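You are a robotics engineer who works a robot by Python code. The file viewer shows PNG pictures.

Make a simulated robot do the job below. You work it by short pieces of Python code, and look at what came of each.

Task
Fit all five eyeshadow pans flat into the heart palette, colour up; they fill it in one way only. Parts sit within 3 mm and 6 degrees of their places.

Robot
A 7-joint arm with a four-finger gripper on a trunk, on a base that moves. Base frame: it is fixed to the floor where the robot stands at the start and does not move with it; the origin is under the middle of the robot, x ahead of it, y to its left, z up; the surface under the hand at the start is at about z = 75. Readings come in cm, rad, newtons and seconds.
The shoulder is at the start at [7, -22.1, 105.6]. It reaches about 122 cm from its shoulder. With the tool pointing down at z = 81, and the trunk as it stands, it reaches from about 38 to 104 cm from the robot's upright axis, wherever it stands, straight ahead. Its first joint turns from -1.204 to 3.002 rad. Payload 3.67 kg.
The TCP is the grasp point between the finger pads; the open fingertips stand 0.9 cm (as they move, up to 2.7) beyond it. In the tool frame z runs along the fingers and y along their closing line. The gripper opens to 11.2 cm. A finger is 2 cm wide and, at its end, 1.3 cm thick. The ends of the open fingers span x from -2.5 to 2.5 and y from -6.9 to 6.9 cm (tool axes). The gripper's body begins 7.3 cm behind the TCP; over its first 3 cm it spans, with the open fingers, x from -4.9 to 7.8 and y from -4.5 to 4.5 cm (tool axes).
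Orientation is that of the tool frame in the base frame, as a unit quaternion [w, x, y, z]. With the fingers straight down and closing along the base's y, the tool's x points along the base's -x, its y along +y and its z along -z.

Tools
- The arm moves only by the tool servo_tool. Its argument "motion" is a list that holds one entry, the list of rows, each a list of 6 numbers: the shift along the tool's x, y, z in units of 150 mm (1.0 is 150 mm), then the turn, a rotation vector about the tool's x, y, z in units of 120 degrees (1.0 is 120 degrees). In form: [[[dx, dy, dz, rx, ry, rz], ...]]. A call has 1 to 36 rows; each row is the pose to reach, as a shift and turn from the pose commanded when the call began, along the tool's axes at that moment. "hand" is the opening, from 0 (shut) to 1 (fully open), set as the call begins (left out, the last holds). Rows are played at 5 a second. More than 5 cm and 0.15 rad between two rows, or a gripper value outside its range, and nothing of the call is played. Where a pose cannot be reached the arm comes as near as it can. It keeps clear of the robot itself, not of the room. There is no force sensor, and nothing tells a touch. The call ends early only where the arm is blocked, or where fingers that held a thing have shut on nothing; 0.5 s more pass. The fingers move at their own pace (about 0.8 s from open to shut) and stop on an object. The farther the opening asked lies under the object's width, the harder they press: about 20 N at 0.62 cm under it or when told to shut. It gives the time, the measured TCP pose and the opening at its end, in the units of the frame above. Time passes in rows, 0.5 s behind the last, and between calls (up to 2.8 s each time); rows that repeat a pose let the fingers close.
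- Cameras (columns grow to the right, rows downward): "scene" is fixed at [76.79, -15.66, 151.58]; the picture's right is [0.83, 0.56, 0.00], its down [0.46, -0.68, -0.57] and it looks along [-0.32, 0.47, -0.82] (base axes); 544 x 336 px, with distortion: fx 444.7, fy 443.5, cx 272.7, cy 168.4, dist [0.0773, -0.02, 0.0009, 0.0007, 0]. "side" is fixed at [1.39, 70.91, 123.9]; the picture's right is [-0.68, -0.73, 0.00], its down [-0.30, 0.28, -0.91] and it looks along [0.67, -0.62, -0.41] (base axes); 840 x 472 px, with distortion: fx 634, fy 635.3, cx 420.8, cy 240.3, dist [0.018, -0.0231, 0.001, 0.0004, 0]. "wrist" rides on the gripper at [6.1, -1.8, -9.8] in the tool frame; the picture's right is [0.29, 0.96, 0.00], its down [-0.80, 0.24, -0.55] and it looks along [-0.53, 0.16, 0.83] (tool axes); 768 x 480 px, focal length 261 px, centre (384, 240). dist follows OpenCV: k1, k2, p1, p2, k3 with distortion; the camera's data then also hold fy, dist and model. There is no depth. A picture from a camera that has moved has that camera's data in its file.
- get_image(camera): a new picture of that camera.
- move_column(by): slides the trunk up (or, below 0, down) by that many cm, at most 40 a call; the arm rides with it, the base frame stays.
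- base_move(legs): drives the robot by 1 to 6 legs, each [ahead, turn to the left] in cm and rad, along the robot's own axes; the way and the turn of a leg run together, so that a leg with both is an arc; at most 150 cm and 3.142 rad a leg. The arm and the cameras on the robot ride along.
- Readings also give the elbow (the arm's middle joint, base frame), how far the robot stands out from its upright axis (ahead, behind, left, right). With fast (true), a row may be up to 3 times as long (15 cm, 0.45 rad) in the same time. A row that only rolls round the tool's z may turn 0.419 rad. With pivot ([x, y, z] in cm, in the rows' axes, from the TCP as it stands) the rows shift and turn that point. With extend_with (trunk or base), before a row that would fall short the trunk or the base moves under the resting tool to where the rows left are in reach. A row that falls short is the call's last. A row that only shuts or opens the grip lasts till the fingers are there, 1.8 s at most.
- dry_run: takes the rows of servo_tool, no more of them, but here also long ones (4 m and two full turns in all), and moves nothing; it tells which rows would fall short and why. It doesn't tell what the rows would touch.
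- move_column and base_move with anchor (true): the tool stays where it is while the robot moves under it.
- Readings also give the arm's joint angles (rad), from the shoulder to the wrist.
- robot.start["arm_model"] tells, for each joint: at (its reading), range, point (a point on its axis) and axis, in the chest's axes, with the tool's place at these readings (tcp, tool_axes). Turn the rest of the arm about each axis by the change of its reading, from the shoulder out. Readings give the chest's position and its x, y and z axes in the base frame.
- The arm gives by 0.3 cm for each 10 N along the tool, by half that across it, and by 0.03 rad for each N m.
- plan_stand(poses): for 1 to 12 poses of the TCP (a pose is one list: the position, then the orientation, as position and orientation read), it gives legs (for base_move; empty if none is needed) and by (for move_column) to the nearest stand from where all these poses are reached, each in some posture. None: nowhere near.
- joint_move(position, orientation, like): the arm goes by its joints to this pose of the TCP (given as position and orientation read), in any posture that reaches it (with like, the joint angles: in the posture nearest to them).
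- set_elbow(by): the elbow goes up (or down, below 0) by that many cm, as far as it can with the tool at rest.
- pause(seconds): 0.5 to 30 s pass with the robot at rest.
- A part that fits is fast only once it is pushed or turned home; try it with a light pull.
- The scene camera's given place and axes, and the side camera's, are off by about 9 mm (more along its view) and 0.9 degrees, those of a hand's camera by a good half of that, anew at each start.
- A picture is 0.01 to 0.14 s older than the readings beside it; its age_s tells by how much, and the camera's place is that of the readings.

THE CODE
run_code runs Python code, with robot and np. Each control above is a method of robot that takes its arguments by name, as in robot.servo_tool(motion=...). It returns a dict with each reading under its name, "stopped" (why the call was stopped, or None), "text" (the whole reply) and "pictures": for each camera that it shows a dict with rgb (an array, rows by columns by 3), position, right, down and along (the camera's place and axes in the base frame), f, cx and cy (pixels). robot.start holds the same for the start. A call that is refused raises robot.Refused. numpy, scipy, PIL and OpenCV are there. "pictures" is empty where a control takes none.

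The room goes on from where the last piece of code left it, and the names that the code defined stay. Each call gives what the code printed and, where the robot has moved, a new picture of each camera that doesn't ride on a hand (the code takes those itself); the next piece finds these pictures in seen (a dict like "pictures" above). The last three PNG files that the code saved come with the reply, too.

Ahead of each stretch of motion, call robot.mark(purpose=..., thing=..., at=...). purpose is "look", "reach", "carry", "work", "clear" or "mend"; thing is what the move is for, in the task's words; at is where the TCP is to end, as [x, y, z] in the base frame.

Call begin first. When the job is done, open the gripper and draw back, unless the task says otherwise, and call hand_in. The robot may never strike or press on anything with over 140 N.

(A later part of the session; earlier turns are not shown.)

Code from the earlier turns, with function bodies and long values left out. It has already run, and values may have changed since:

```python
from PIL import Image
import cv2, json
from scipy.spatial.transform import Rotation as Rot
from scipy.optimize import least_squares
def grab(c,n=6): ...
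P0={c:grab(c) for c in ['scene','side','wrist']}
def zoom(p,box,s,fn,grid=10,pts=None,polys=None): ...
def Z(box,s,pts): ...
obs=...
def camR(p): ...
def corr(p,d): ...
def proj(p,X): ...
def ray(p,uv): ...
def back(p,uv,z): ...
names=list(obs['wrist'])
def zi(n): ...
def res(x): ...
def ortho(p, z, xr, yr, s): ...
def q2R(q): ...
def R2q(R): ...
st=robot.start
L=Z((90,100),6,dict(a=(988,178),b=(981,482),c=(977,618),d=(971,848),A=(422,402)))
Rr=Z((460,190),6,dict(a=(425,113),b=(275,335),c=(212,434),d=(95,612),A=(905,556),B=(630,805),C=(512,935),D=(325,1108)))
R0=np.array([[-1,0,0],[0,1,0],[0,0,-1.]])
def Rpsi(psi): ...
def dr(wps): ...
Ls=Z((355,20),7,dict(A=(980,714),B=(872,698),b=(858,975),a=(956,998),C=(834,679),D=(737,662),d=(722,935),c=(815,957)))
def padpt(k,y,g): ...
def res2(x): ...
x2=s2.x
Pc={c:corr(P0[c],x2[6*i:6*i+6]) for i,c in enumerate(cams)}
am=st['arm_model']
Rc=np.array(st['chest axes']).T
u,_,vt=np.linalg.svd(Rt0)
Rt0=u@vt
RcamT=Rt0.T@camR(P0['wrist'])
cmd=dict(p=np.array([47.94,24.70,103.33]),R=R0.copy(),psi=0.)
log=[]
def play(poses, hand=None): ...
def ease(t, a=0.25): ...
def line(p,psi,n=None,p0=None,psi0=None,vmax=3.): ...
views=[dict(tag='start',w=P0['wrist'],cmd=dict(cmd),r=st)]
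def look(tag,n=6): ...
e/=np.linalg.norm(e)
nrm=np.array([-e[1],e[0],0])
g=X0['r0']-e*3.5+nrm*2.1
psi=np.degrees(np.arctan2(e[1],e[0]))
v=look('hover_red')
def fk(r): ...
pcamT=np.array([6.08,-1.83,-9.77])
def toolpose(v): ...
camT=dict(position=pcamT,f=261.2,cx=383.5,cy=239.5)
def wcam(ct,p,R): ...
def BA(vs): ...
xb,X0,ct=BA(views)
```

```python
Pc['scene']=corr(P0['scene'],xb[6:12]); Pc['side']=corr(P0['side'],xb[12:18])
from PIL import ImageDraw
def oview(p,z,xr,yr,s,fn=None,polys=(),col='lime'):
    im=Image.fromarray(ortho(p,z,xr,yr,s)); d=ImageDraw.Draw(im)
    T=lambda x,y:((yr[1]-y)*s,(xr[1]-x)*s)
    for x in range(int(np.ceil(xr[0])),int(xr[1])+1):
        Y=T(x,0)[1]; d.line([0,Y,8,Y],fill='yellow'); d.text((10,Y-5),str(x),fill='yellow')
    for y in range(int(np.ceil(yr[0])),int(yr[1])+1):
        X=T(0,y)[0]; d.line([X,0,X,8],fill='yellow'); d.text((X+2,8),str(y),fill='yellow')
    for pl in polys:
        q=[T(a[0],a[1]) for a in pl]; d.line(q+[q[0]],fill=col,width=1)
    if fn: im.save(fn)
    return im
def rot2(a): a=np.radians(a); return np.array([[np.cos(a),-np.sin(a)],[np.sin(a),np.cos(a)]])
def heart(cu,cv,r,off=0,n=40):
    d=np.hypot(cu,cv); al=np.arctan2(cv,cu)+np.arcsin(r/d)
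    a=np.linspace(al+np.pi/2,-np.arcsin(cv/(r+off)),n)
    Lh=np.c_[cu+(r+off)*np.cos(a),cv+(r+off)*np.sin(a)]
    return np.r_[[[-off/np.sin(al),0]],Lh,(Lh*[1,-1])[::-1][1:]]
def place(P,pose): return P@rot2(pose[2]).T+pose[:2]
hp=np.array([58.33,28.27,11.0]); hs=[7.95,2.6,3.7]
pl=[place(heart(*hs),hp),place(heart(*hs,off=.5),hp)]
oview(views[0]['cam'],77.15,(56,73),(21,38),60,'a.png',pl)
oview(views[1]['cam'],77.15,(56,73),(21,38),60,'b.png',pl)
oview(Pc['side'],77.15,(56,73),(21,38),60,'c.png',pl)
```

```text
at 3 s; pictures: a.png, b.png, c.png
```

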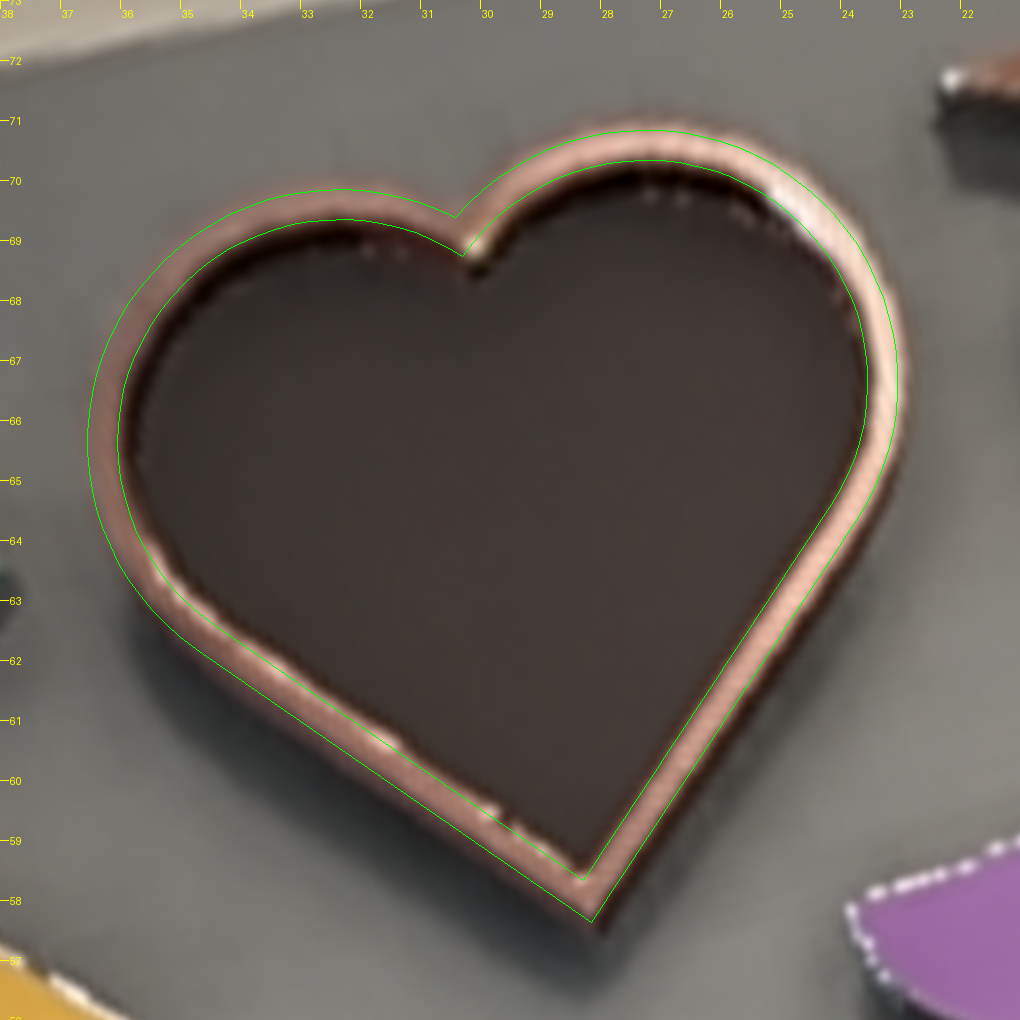

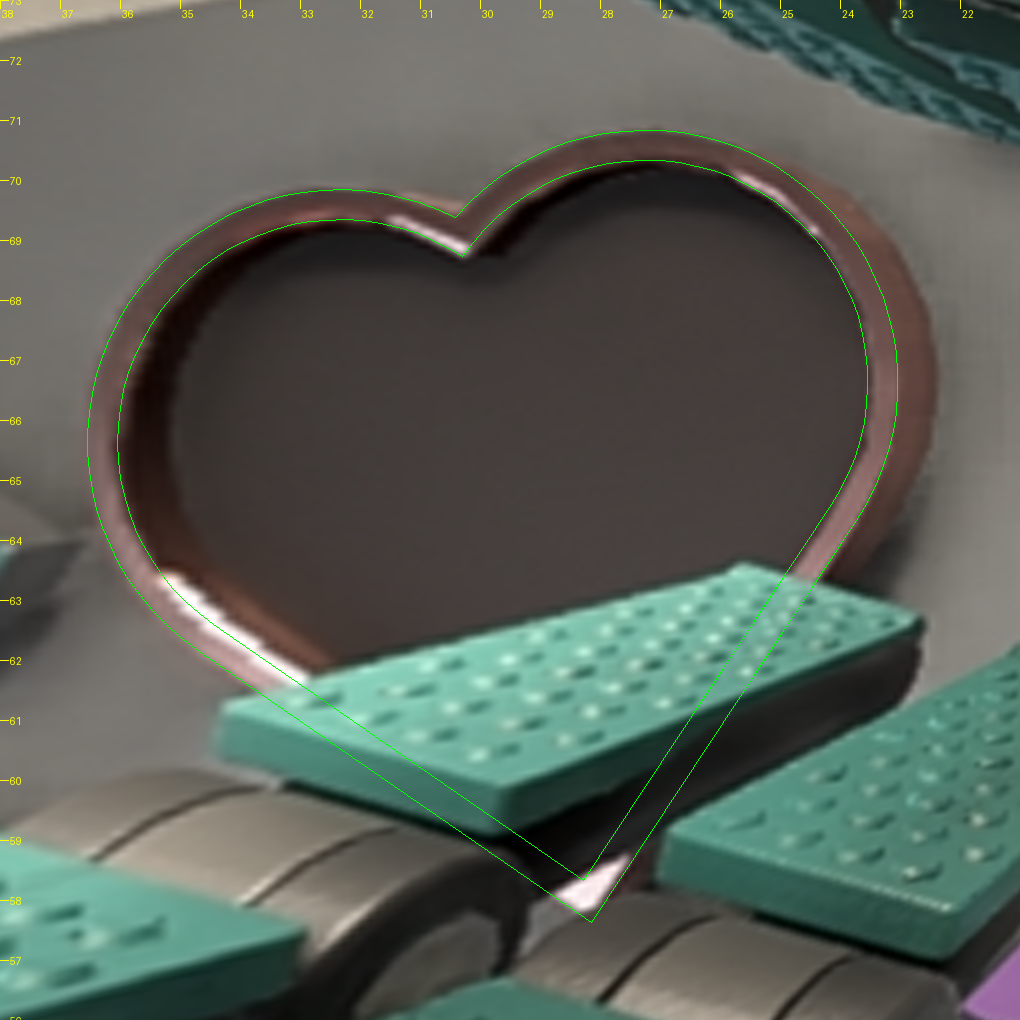

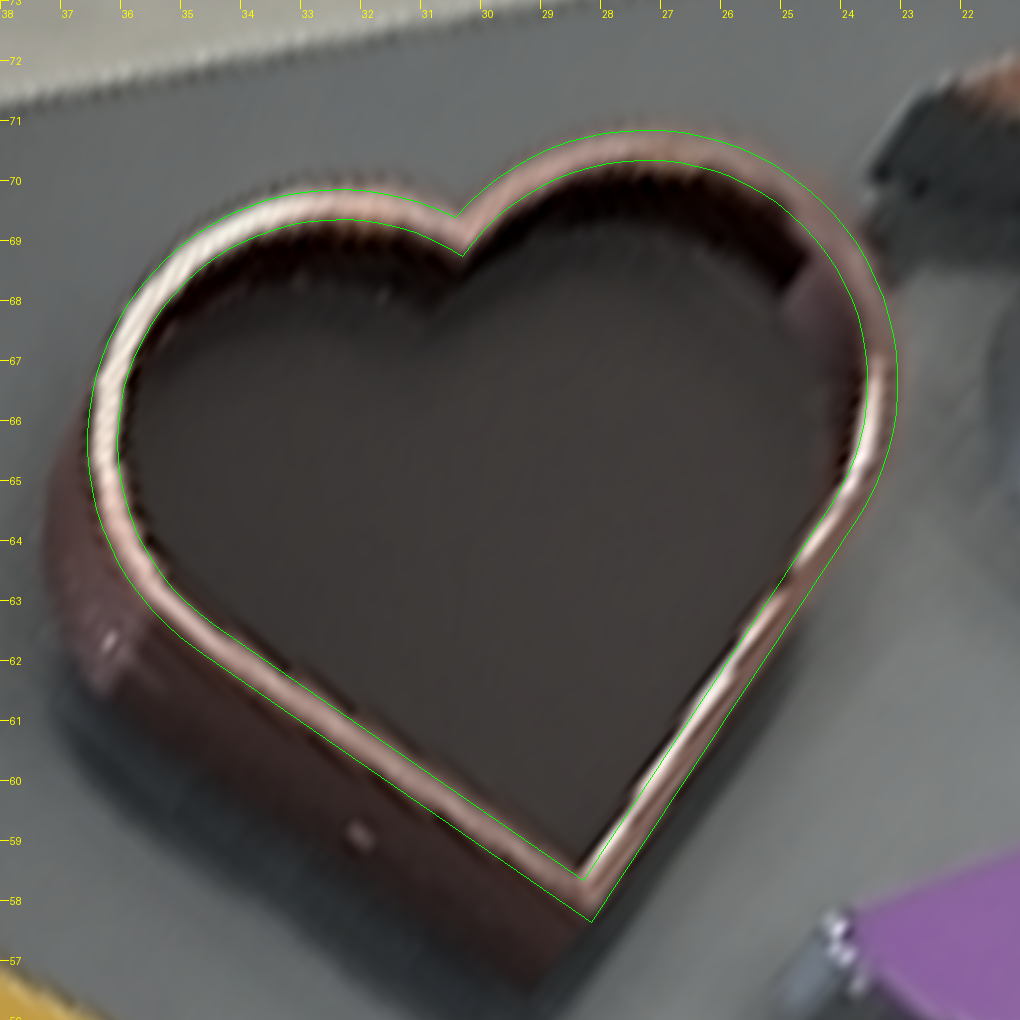

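```python
def clip(P,n,d):
    # keep n.p>=d
    o=[]; s=P@n-d
    for i in range(len(P)):
        j=(i+1)%len(P)
        if s[i]>=0:o.append(P[i])
        if s[i]*s[j]<0:o.append(P[i]+(P[j]-P[i])*s[i]/(s[i]-s[j]))
    return np.array(o)
def pieces(m,n=60):
    uL,aL,u1,a1,u2,a2,c,c2=m; cu,cv,r=hs
    al=np.arctan2(cv,cu)+np.arcsin(r/np.hypot(cu,cv)); rr=r-c2
    H=heart(*hs,off=-c2,n=n)[:n+1]; H=clip(H,np.array([0,1.]),c)
    def cut(u,a,sg):
        nn=np.array([np.sin(np.radians(a)),-np.cos(np.radians(a))])*sg; return nn,nn[0]*u+c
    ax=(np.array([0,1.]),c); sd=(np.array([np.sin(al),-np.cos(al)]),c2)
    def ll(A,B): return np.linalg.solve(np.array([A[0],B[0]]),[A[1],B[1]])
    def lc(A):
        nn,d=A; C=np.array([cu,cv]); h=d-nn@C; t=np.array([-nn[1],nn[0]]); t=t*np.sign(t@[.5,1])
        return C+nn*h+t*np.sqrt(rr*rr-h*h)
    def lo(A):
        q=ll(A,sd); return q if q@[np.cos(al),np.sin(al)]<np.sqrt(cu*cu+cv*cv-r*r) else lc(A)
    F=np.array([1,-1.])
    S=dict(p=clip(H,*cut(uL,aL,-1)),t=clip(H,*cut(uL,aL,1)),b=(clip(H,*cut(u1,a1,-1))*F)[::-1],y=(clip(clip(H,*cut(u1,a1,1)),*cut(u2,a2,-1))*F)[::-1],r=(clip(H,*cut(u2,a2,1))*F)[::-1])
    V=dict(p0=ll(ax,sd),p1=ll(ax,cut(uL,aL,-1)),p2=lc(cut(uL,aL,-1)),t0=lc(cut(uL,aL,1)),t1=lc(ax),t2=ll(ax,cut(uL,aL,1)),
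      b2=ll(ax,sd)*F,b1=ll(ax,cut(u1,a1,-1))*F,b0=lo(cut(u1,a1,-1))*F,y0=ll(ax,cut(u1,a1,1))*F,y3=lo(cut(u1,a1,1))*F,y1=ll(ax,cut(u2,a2,-1))*F,y2=lo(cut(u2,a2,-1))*F,
      r1=ll(ax,cut(u2,a2,1))*F,r0=lo(cut(u2,a2,1))*F,r2=lc(ax)*F)
    return S,V
ks='ptbyr'
def rigid(A,B):
    a=A-A.mean(0); b=B-B.mean(0); th=np.degrees(np.arctan2((a[:,0]*b[:,1]-a[:,1]*b[:,0]).sum(),(a*b).sum())); return np.r_[B.mean(0)-rot2(th)@A.mean(0),th]
def fm(m,ret=False):
    S,V=pieces(m); o=[]; ps={}
    for k in ks:
        ns=[n for n in V if n[0]==k]; A=np.array([V[n] for n in ns]); B=np.array([X0[n][:2] for n in ns]); ps[k]=rigid(A,B); o.append((place(A,ps[k])-B).ravel())
    return ps if ret else np.concatenate(o)
sm=least_squares(fm,[2.8,28,3.8,68,8.5,108,.05,.1]); m=sm.x; print(m,sm.fun)
S,V=pieces(m); pose=fm(m,True); print(pose)
pl=[place(S[k],pose[k]) for k in ks]+[place(S[k],hp) for k in ks]
oview(views[0]['cam'],76.95,(51,76),(10,48),45,'a.png',pl)
oview(views[1]['cam'],76.95,(54,76),(10,26),60,'b.png',pl)
```

```text
[  2.893  28.028   3.716  68.612   8.421 106.162   0.062   0.061] [ 0.007 -0.014 -0.005  0.    -0.003  0.014  0.001 -0.005 -0.     0.005 -0.001  0.    -0.006  0.027 -0.007 -0.035  0.014  0.008 -0.006  0.009  0.001 -0.002
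 -0.008 -0.014  0.013  0.006 -0.007  0.023 -0.005 -0.021  0.011 -0.002]
{'p': array([60.901, 12.397, 82.511]), 't': array([  70.29 ,   48.065, -144.093]), 'b': array([ 74.11 ,  14.647, 150.274]), 'y': array([ 58.203,  32.728, 128.127]), 'r': array([  76.274,   14.216, -179.14 ])}
at 3 s; pictures: a.png, b.png
```

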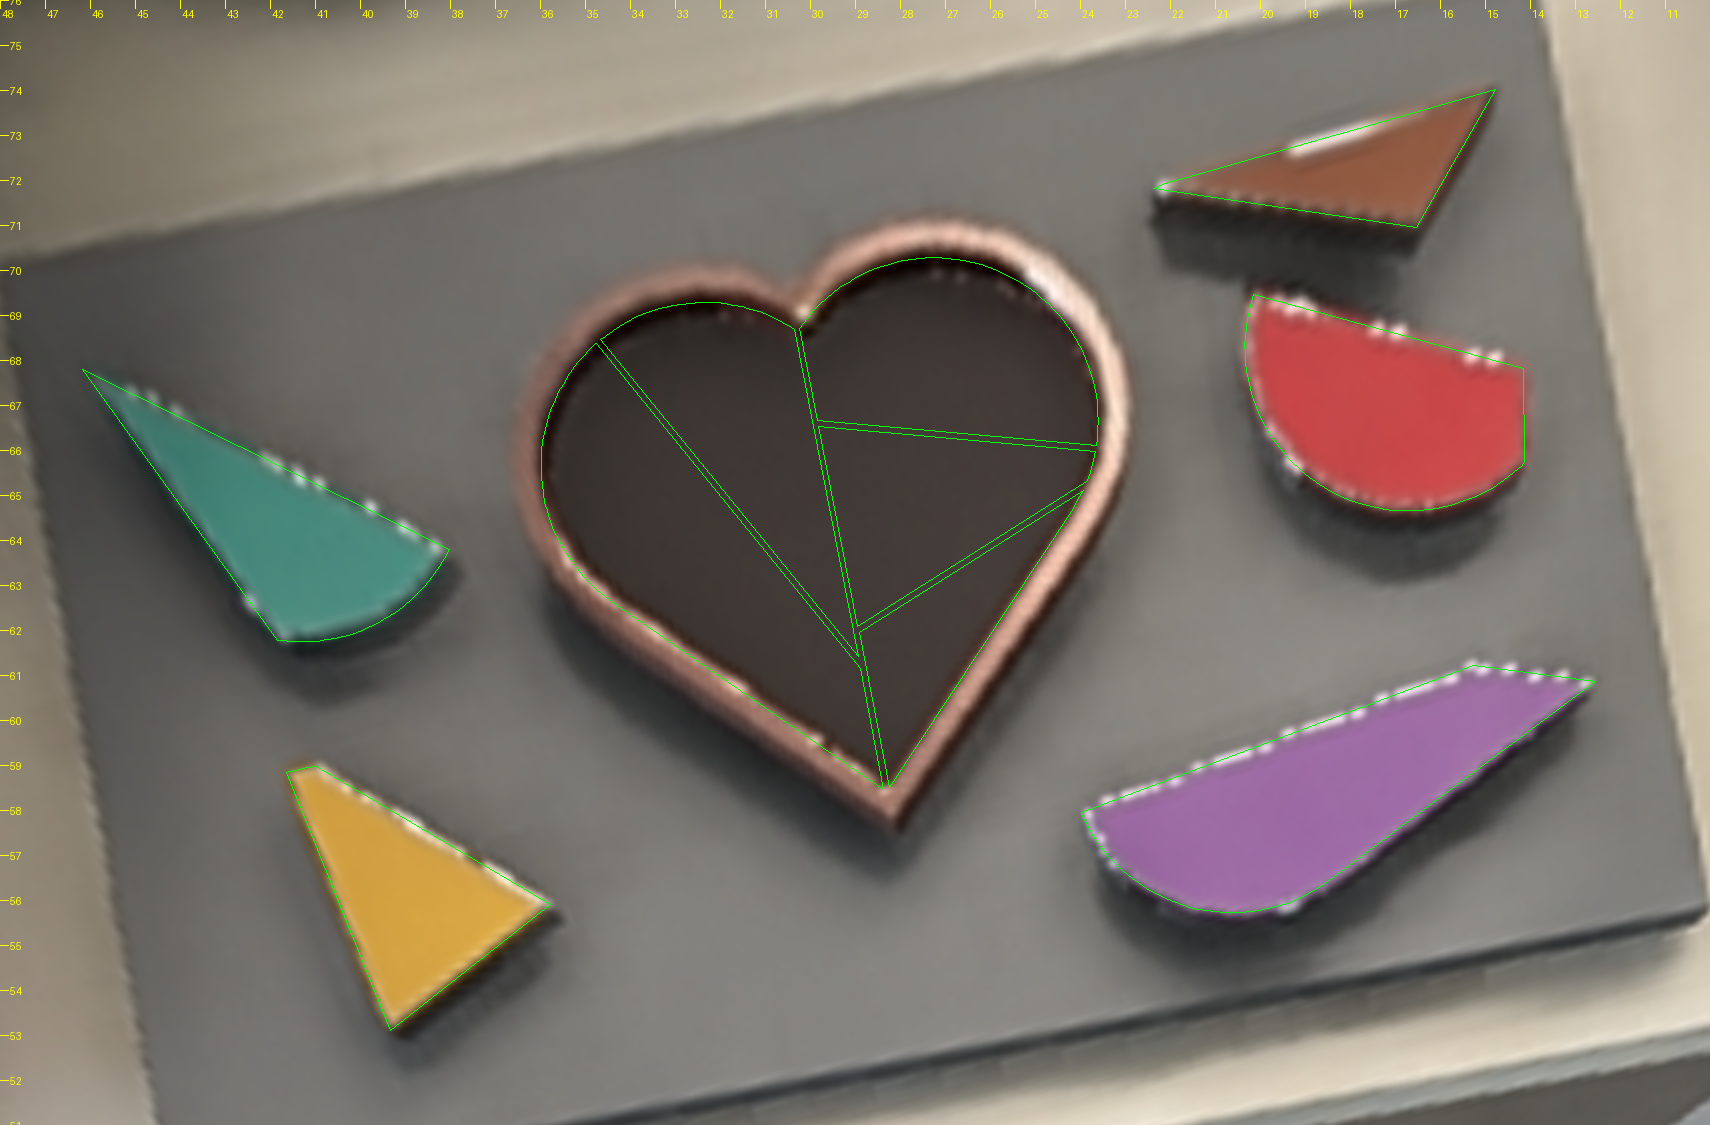

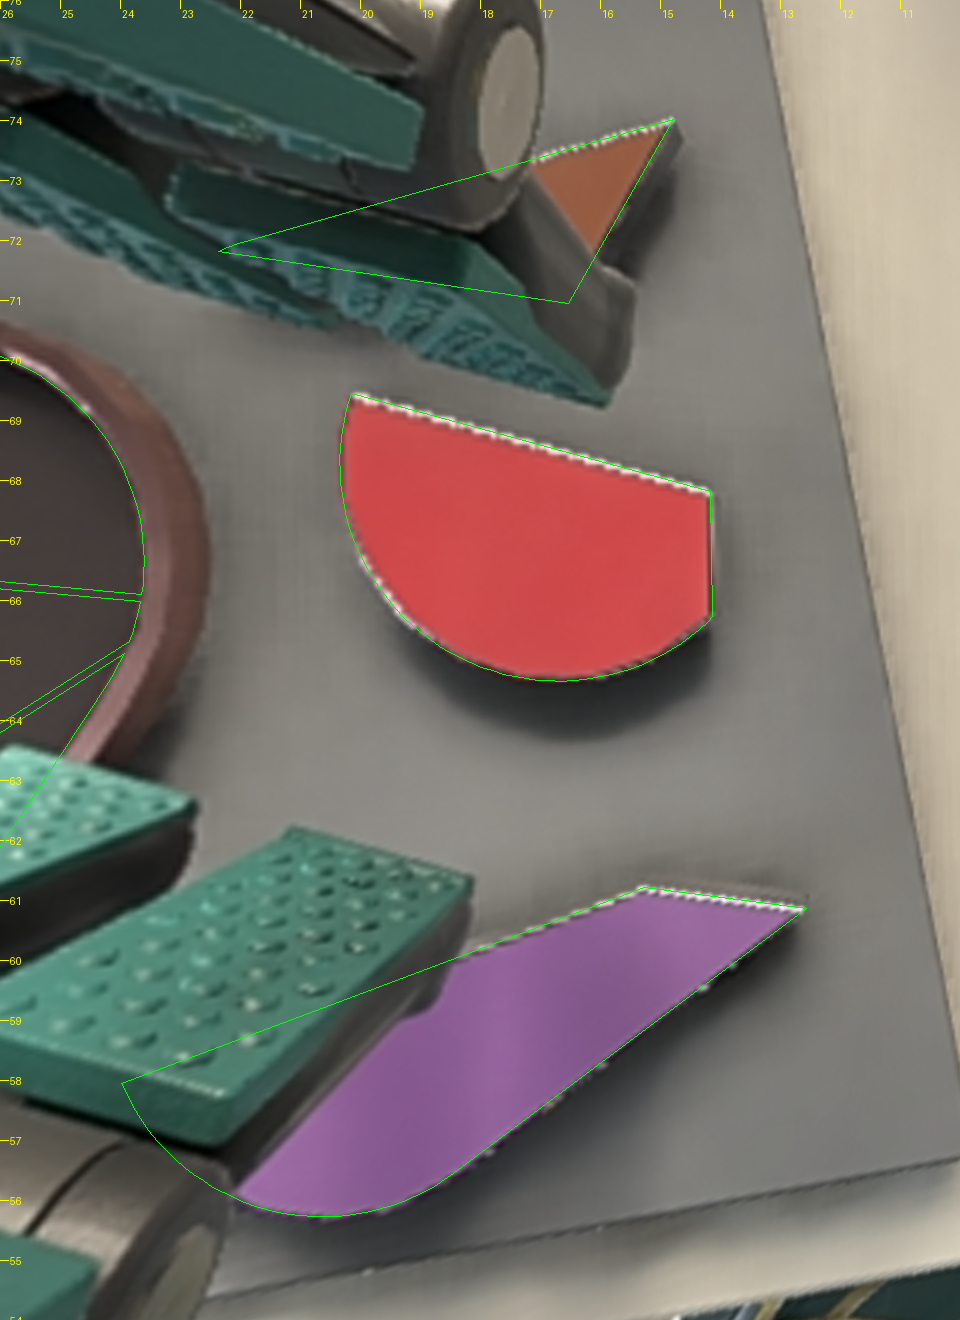

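```python
def tipz(w): return 2.68-5.5+np.sqrt(5.5**2-(w/2-1.5)**2)
def cent(P):
    Q=np.roll(P,-1,0); cr=P[:,0]*Q[:,1]-P[:,1]*Q[:,0]; return ((P+Q)*cr[:,None]).sum(0)/(3*cr.sum()),abs(cr.sum())/2
def edgeframe(k,a,b):
    e=V[b]-V[a]; Ln=np.linalg.norm(e); e=e/Ln; n=np.array([-e[1],e[0]]); c,A=cent(S[k]); n=n*np.sign(n@(c-V[a]))
    h=(S[k]-V[a])@n; i=h.argmax()
    print(k,'edge',Ln,'width',h[i],'apex at',(S[k][i]-V[a])@e,'com at',(c-V[a])@e,(c-V[a])@n,'area',A)
    return V[a],e,n,h[i]
def feet(p,psi,w):
    o=[]
    for sx in(-1,1):
        for sy in(-1,1):
            q=np.array([[.5,w/2],[2.5,w/2],[2.5,w/2+1.35],[.5,w/2+1.35]])*[sx,sy]; o.append(place(q,np.r_[p[:2],psi]))
    return o
for a in [('r','r1','r0'),('b','b2','b0'),('y','y0','y1'),('p','p1','p2'),('t','t2','t0')]: edgeframe(*a)
o,e,n,w=edgeframe('r','r1','r0')
G={'r':(o+e*2.6+n*w/2,np.degrees(np.arctan2(e[1],e[0])),w)}
def gpose(k,ps,near):
    p=place(G[k][0],ps); psi=G[k][1]+ps[2]; psi+=180*np.round((near-psi)/180); return p,psi
gp,gpsi=gpose('r',pose['r'],75); print(gp,gpsi)
pp,ppsi=gpose('r',hp,-93); print(pp,ppsi)
oview(views[0]['cam'],76.95,(56,76),(10,38),45,'a.png',pl+feet(gp,gpsi,4.75)+feet(pp,ppsi,4.75))
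```

```text
r edge 6.214476668516737 width 3.8474208072851717 apex at 2.533516005288004 com at 2.7719175921832124 1.6953739409910702 area 21.049312083191055
b edge 7.896418037433872 width 2.45019817822196 apex at 2.53149771526009 com at 3.5021135997086024 0.8036664881690361 area 9.828670239090508
y edge 4.531702872889118 width 5.924281831019285 apex at 2.814807580643887 com at 2.3760295803642917 2.1519228769187473 area 14.818899233756639
p edge 9.305745791720735 width 3.4949203824466184 apex at 5.60111300214211 com at 4.208268910673108 1.4252373299457208 area 28.186542968370382
t edge 9.075911390047883 width 3.4838945171878315 apex at 6.544563529343979 com at 5.534504762025525 1.2479088810023697 area 17.877508407488744
r edge 6.214476668516737 width 3.8474208072851717 apex at 2.533516005288004 com at 2.7719175921832124 1.6953739409910702 area 21.049312083191055
[66.637 17.167] 74.69787336103968
[68.336 27.062] -95.16193101124573
at 3 s; pictures: a.png
```

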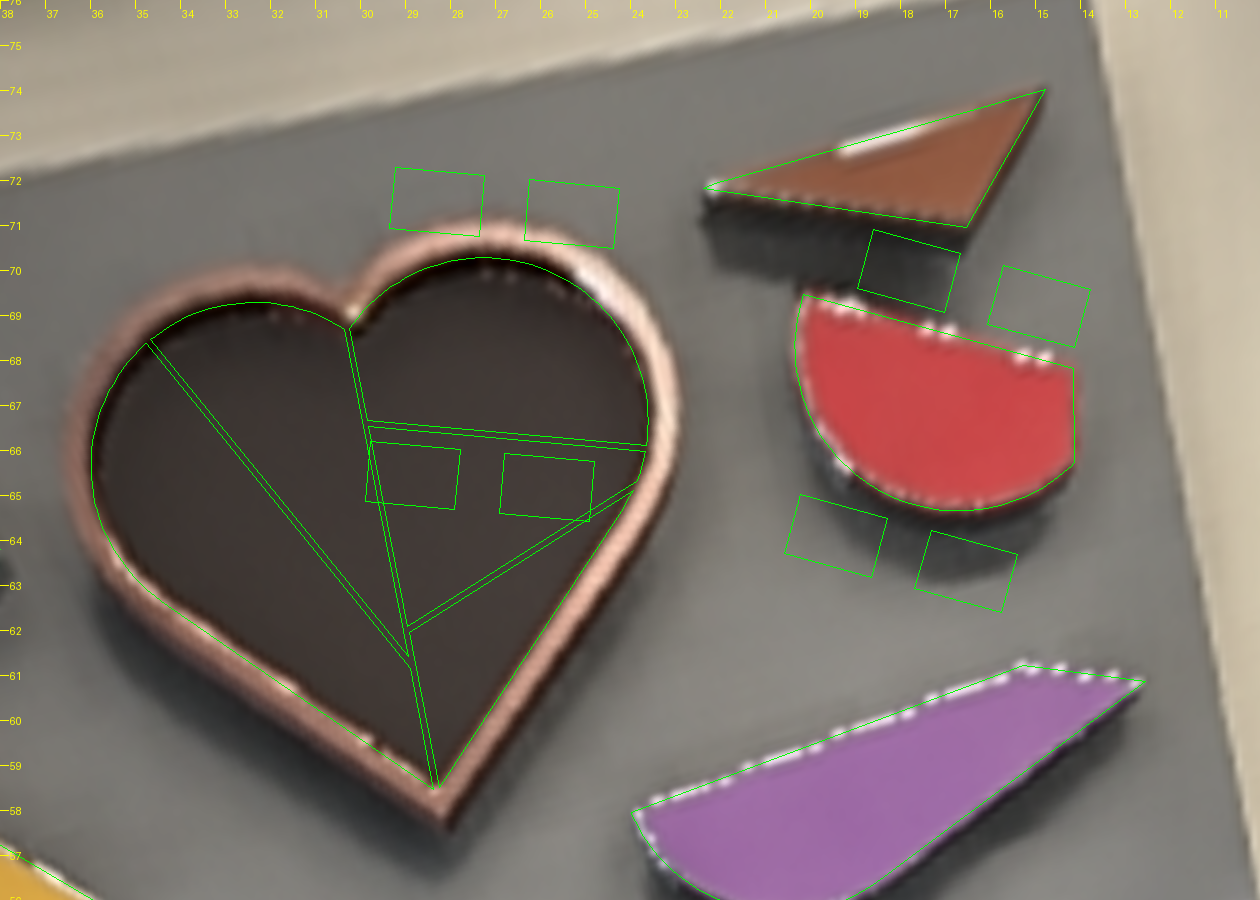

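```python
robot.mark(purpose='reach',thing='red eyeshadow pan',at=[float(gp[0]),float(gp[1]),79.05])
r=play(line([gp[0]-.03,gp[1],80.1],gpsi,n=6),hand=4.62/11.2)
v=look('low_red')
def setcam(v):
    p,R,p1,p2=toolpose(v); v['p'],v['R']=p,R; v['cam']=wcam(ct,p,R); v['cam']['rgb']=v['w']['rgb']
    print('tool',p1,p2,'fk',fk(v['r'])[0],'cmd',v['cmd']['p'],'rot',np.degrees(Rot.from_matrix(R@Rpsi(v['cmd']['psi']).T).as_rotvec()))
setcam(v)
def P3(P,z): return np.c_[P,np.full(len(P),z)]
zoom(v['w'],(200,40,620,380),4,'w1.png',polys=[proj(v['cam'],P3(place(S[k],pose[k]),76.95)) for k in ks]+[proj(v['cam'],P3(place(heart(*hs,off=.5),hp),77.15))])
zoom(v['side'],(325,220,445,320),10,'si.png')
```

```text
stopped None t 4.6 cmd [66.607 17.167 80.1  ] 74.7 pos [66.49, 17.14, 80.22] rot err deg [ 0.     0.    -0.225] grip 4.59 
 joints [1.698, 0.208, 1.358, 1.705, 1.672, 1.368, -2.967] elbow [58.36, -29.43, 111.59] chest [0.13, -0.04, 105.68]
tool [66.601 17.131 80.054] [66.49 17.14 80.22] fk [66.594 17.176 80.13 ] cmd [66.607 17.167 80.1  ] rot [ 0.131 -0.117 -0.371]
at 5 s; pictures: scene, side, w1.png, si.png
```

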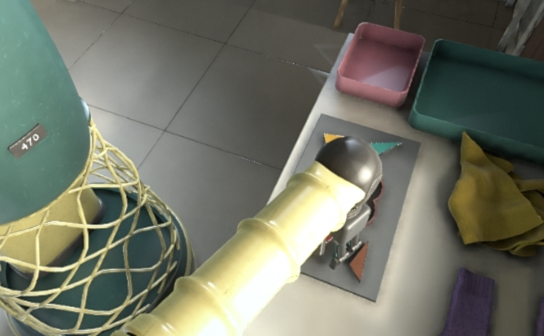

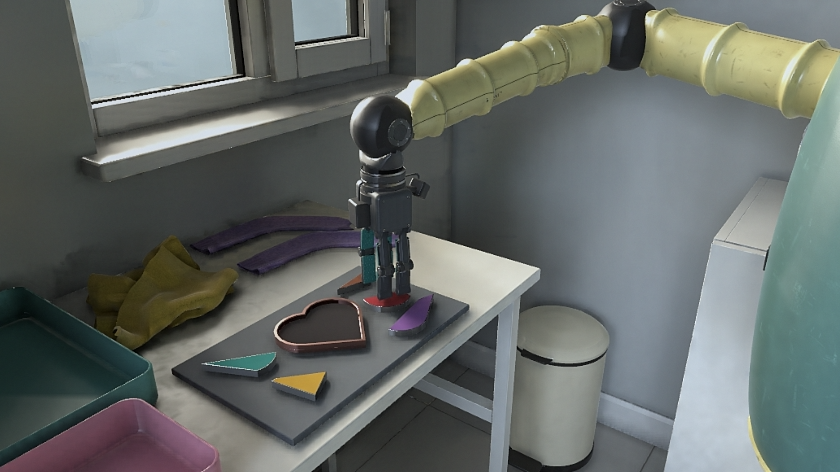

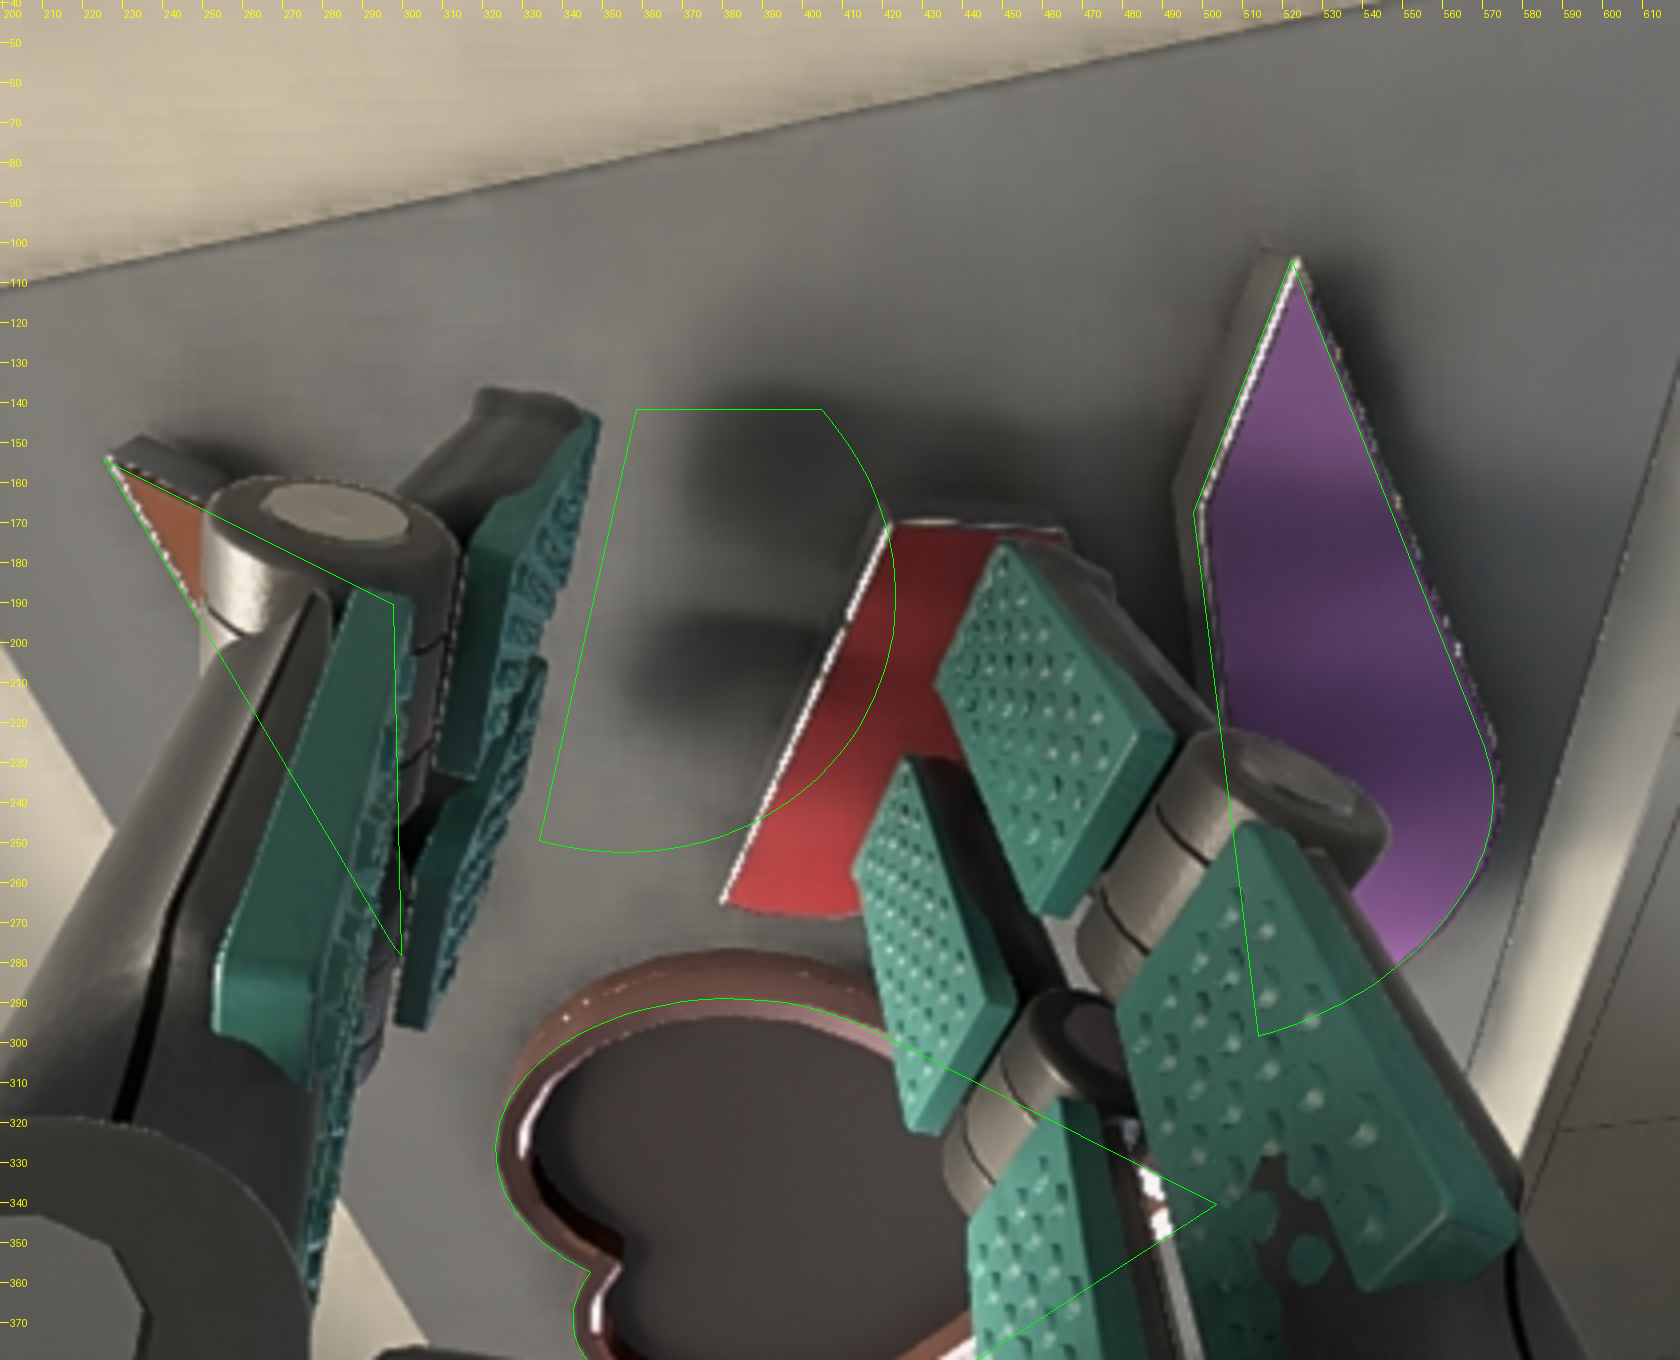

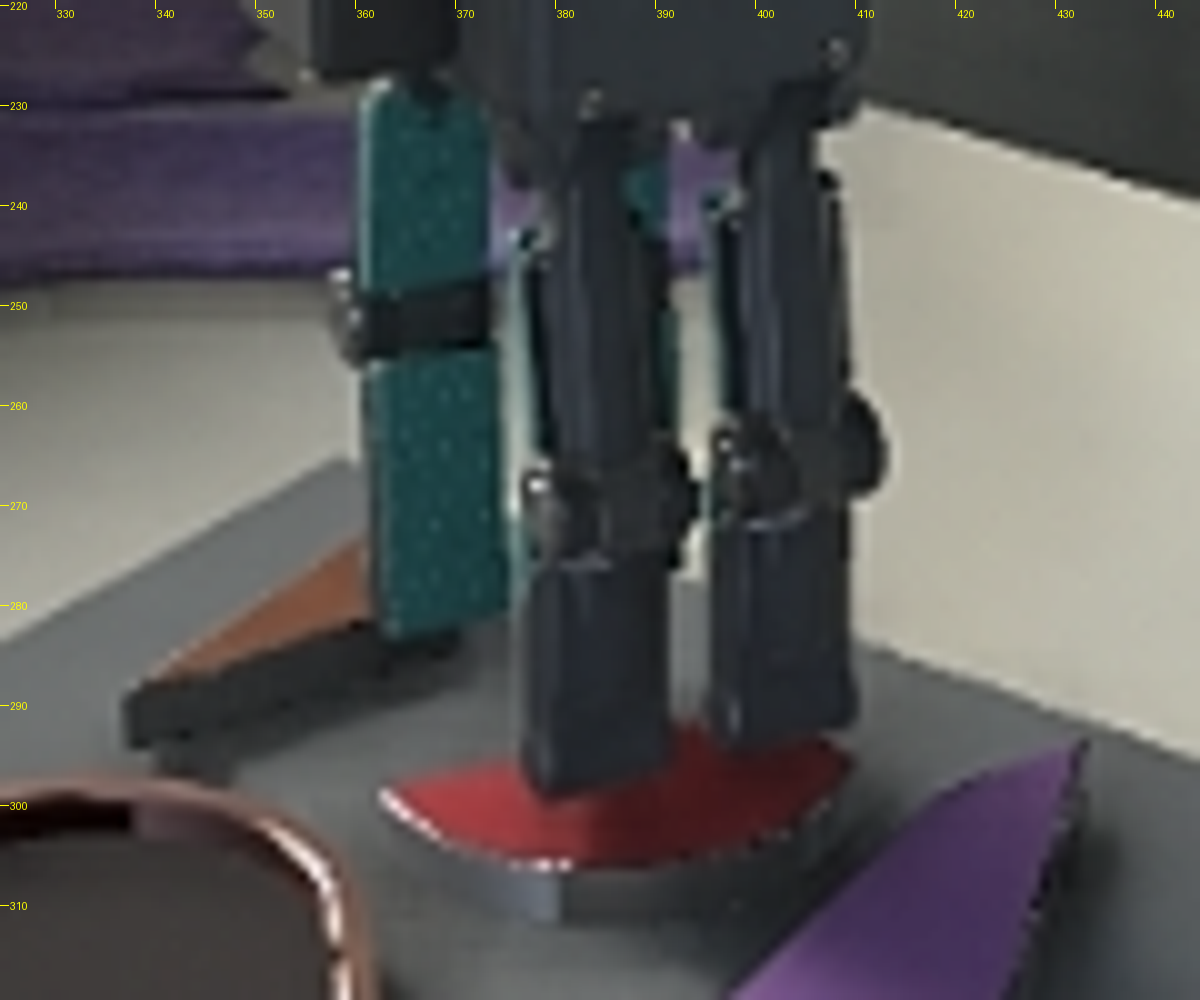

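```python
views[2]['ow']=Z((200,40),4,dict(p0=(1298,255),p1=(1197,512),b2=(105,456)))
views[2]['padL']=Z((200,40),4,dict(a=(601,418),c=(547,661)))
views[2]['padR']=Z((200,40),4,dict(a=(1001,538),b=(933,685),c=(905,755),d=(851,872),A=(1139,730),C=(984,998)))
views[2]['padS']=(-1,Z((325,220),10,dict(d=(388,641),c=(510,612))))
xb,X0,ct=BA(views)
Pc['scene']=corr(P0['scene'],xb[6:12]); Pc['side']=corr(P0['side'],xb[12:18])
sm=least_squares(fm,m); m=sm.x; print(m); S,V=pieces(m); pose=fm(m,True)
o2=Z((200,40),4,dict(r1=(886,519),r0=(719,906),r2=(1063,527)))
B=np.array([back(v['cam'],o2[n],xb[19])[0,:2] for n in o2]); A=np.array([V[n] for n in o2]); pose['r']=rigid(A,B); print(pose['r'],place(A,pose['r'])-B)
gp,gpsi=gpose('r',pose['r'],75); print(gp,gpsi)
pl=[place(S[k],pose[k]) for k in ks]+[place(heart(*hs,off=.5),hp)]
def fixed(v,c): q=dict(Pc[c]); q['rgb']=v[c]['rgb']; return q
oview(fixed(v,'side'),xb[19],(51,76),(10,48),40,'a.png',pl+feet(gp,gpsi,4.6))
oview(v['cam'],xb[19],(54,76),(10,38),50,'b.png',pl+feet(gp,gpsi,4.6))
```

```text
cams [[-0.073  0.134  0.872  0.011 -0.004  0.008]
 [-0.143 -0.166  1.32  -0.02   0.005  0.014]
 [-0.472  0.301 -0.311  0.     0.01  -0.002]] 
z [75.935 76.968 77.211] [0.123 0.117 0.137] pad [0.996 4.58  0.051] 
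 [[ 0.011 -0.033  0.014 -0.001 -0.001  0.     0.881]
 [-0.033  0.005 -0.007 -0.     0.     0.     2.568]
 [ 0.017  0.019 -0.005  0.    -0.    -0.     2.578]] rms 0.6453941389547387 max 2.135088193760906 sd [0.031 0.06  0.092 0.002 0.002 0.002]
[  2.909  28.056   3.711  68.617   8.415 106.2     0.061   0.062]
[ 73.332  14.991 177.68 ] [[-0.009  0.011]
 [-0.019 -0.033]
 [ 0.028  0.021]]
[63.873 18.471] 71.51800313388974
at 5 s; pictures: a.png, b.png
```

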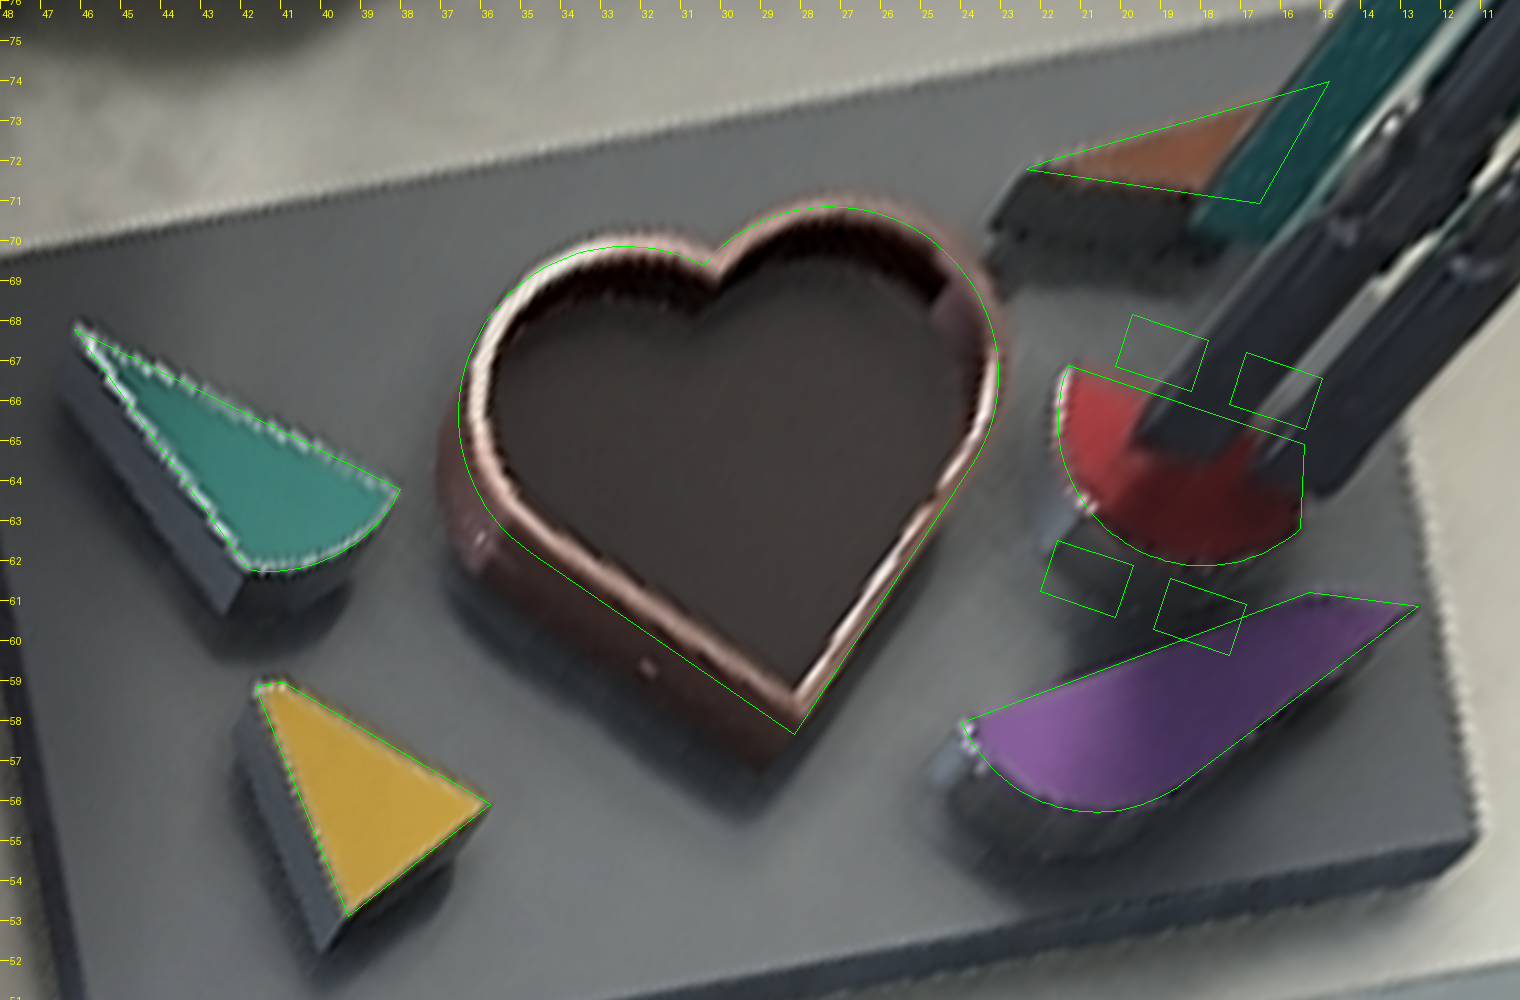

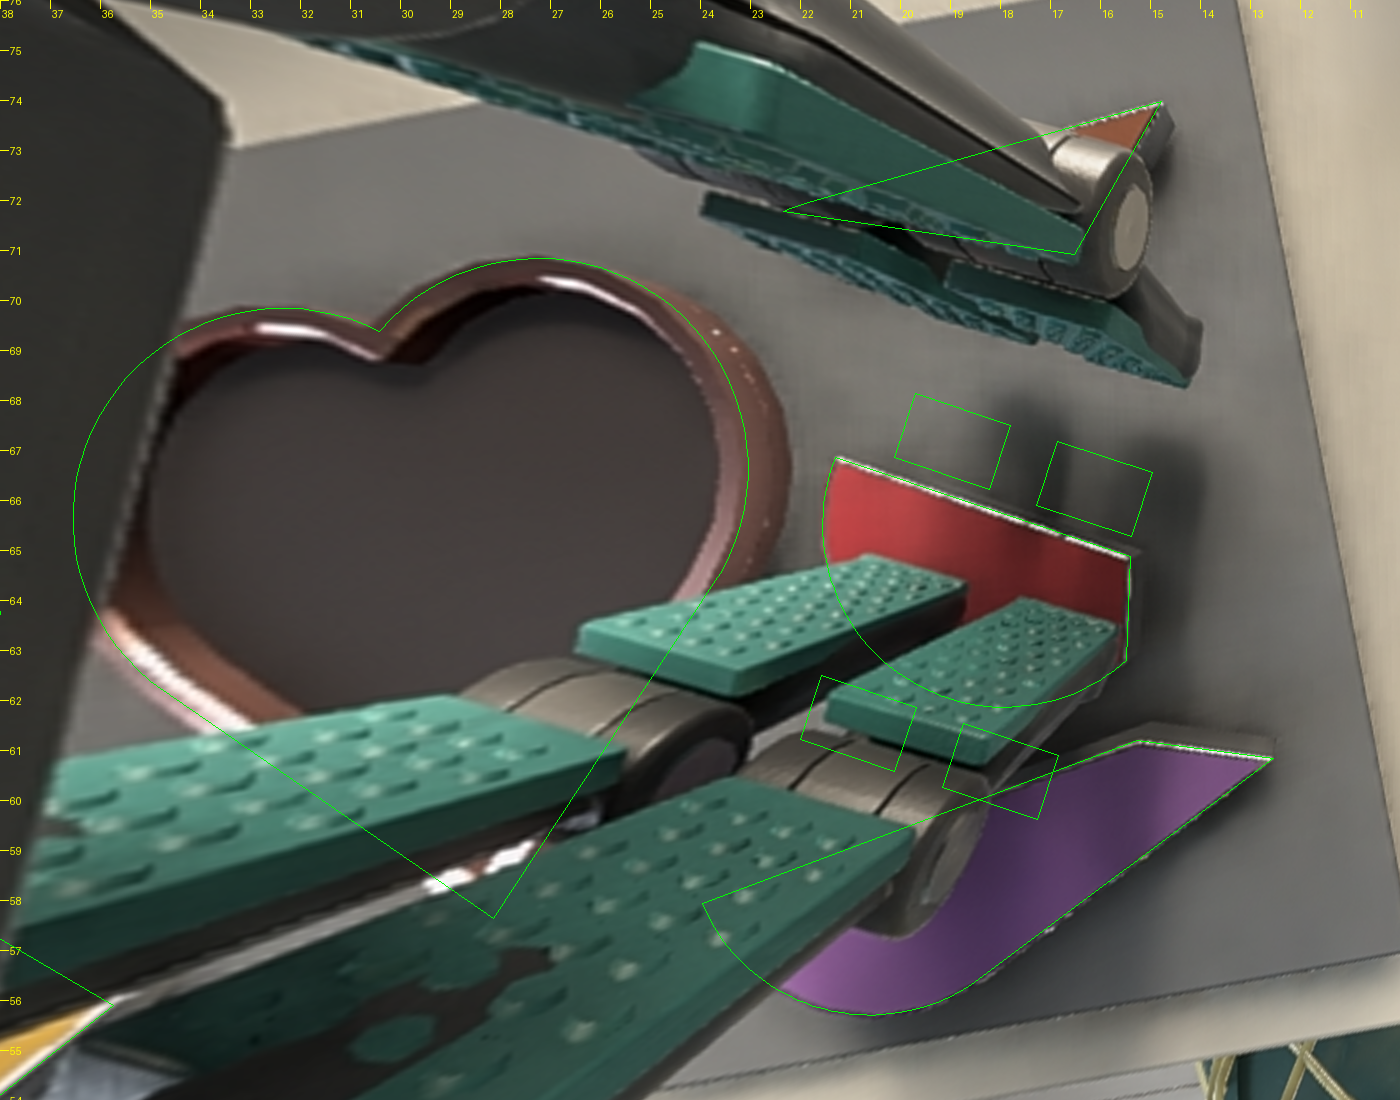

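```python
ZT=76.96
o,e,n,w=edgeframe('r','r1','r0')
def dens(P,st=.03):
    return np.concatenate([np.linspace(P[i],P[(i+1)%len(P)],max(2,int(np.linalg.norm(P[i]-P[(i+1)%len(P)])/st)+1))[:-1] for i in range(len(P))])
def gap(A,B):
    c=(B*100).astype(np.float32); return min(-cv2.pointPolygonTest(c,(float(a[0]*100),float(a[1]*100)),True)/100 for a in dens(A))
G['r']=(o+e*4.1+n*w/2,np.degrees(np.arctan2(e[1],e[0])),w)
gp,gpsi=gpose('r',pose['r'],75); print(gp,gpsi)
for k,P in zip('ptbyrh',pl): print(k,min(gap(f,P) for f in feet(gp+[.05,0],gpsi,4.6)))
robot.mark(purpose='reach',thing='red eyeshadow pan',at=[float(gp[0]),float(gp[1]),79.0])
r=play(line([gp[0]+.05,gp[1],79.95],gpsi+.3,n=4))
v=look('low_red2'); setcam(v)
def wz(v,fn='w1.png',box=(230,70,590,370),s=4,extra=()):
    zoom(v['w'],box,s,fn,polys=[proj(v['cam'],P3(place(S[k],pose[k]),zt[k])) for k in ks if ((P3(place(S[k],pose[k]),zt[k])-v['cam']['position'])@v['cam']['along']).min()>1]+[proj(v['cam'],P3(place(heart(*hs,off=.5),hp),77.15))]+list(extra))
zt={k:ZT for k in ks}
wz(v)
```

```text
r edge 6.211599628533986 width 3.854793432107663 apex at 2.5290507075178925 com at 2.770554093049529 1.6990024957315106 area 21.095441512990945
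[64.355 19.895] 71.48021160470508
p 0.22816264468046962
t 14.701920160799837
b 2.900449235214202
y 13.628511970291232
r 0.3252191494679649
h 1.3267926430807373
stopped None t 5.9 cmd [64.405 19.895 79.95 ] 71.78 pos [64.5, 19.86, 80.02] rot err deg [0.    0.    0.081] grip 4.59 
 joints [1.7, 0.161, 1.358, 1.71, 1.672, 1.363, -2.868] elbow [58.65, -26.62, 111.63] chest [0.14, -0.04, 105.68]
tool [64.428 19.84  79.939] [64.5  19.86 80.02] fk [64.505 19.871 79.969] cmd [64.405 19.895 79.95 ] rot [-0.103 -0.114 -0.056]
at 6 s; pictures: scene, side, w1.png
```

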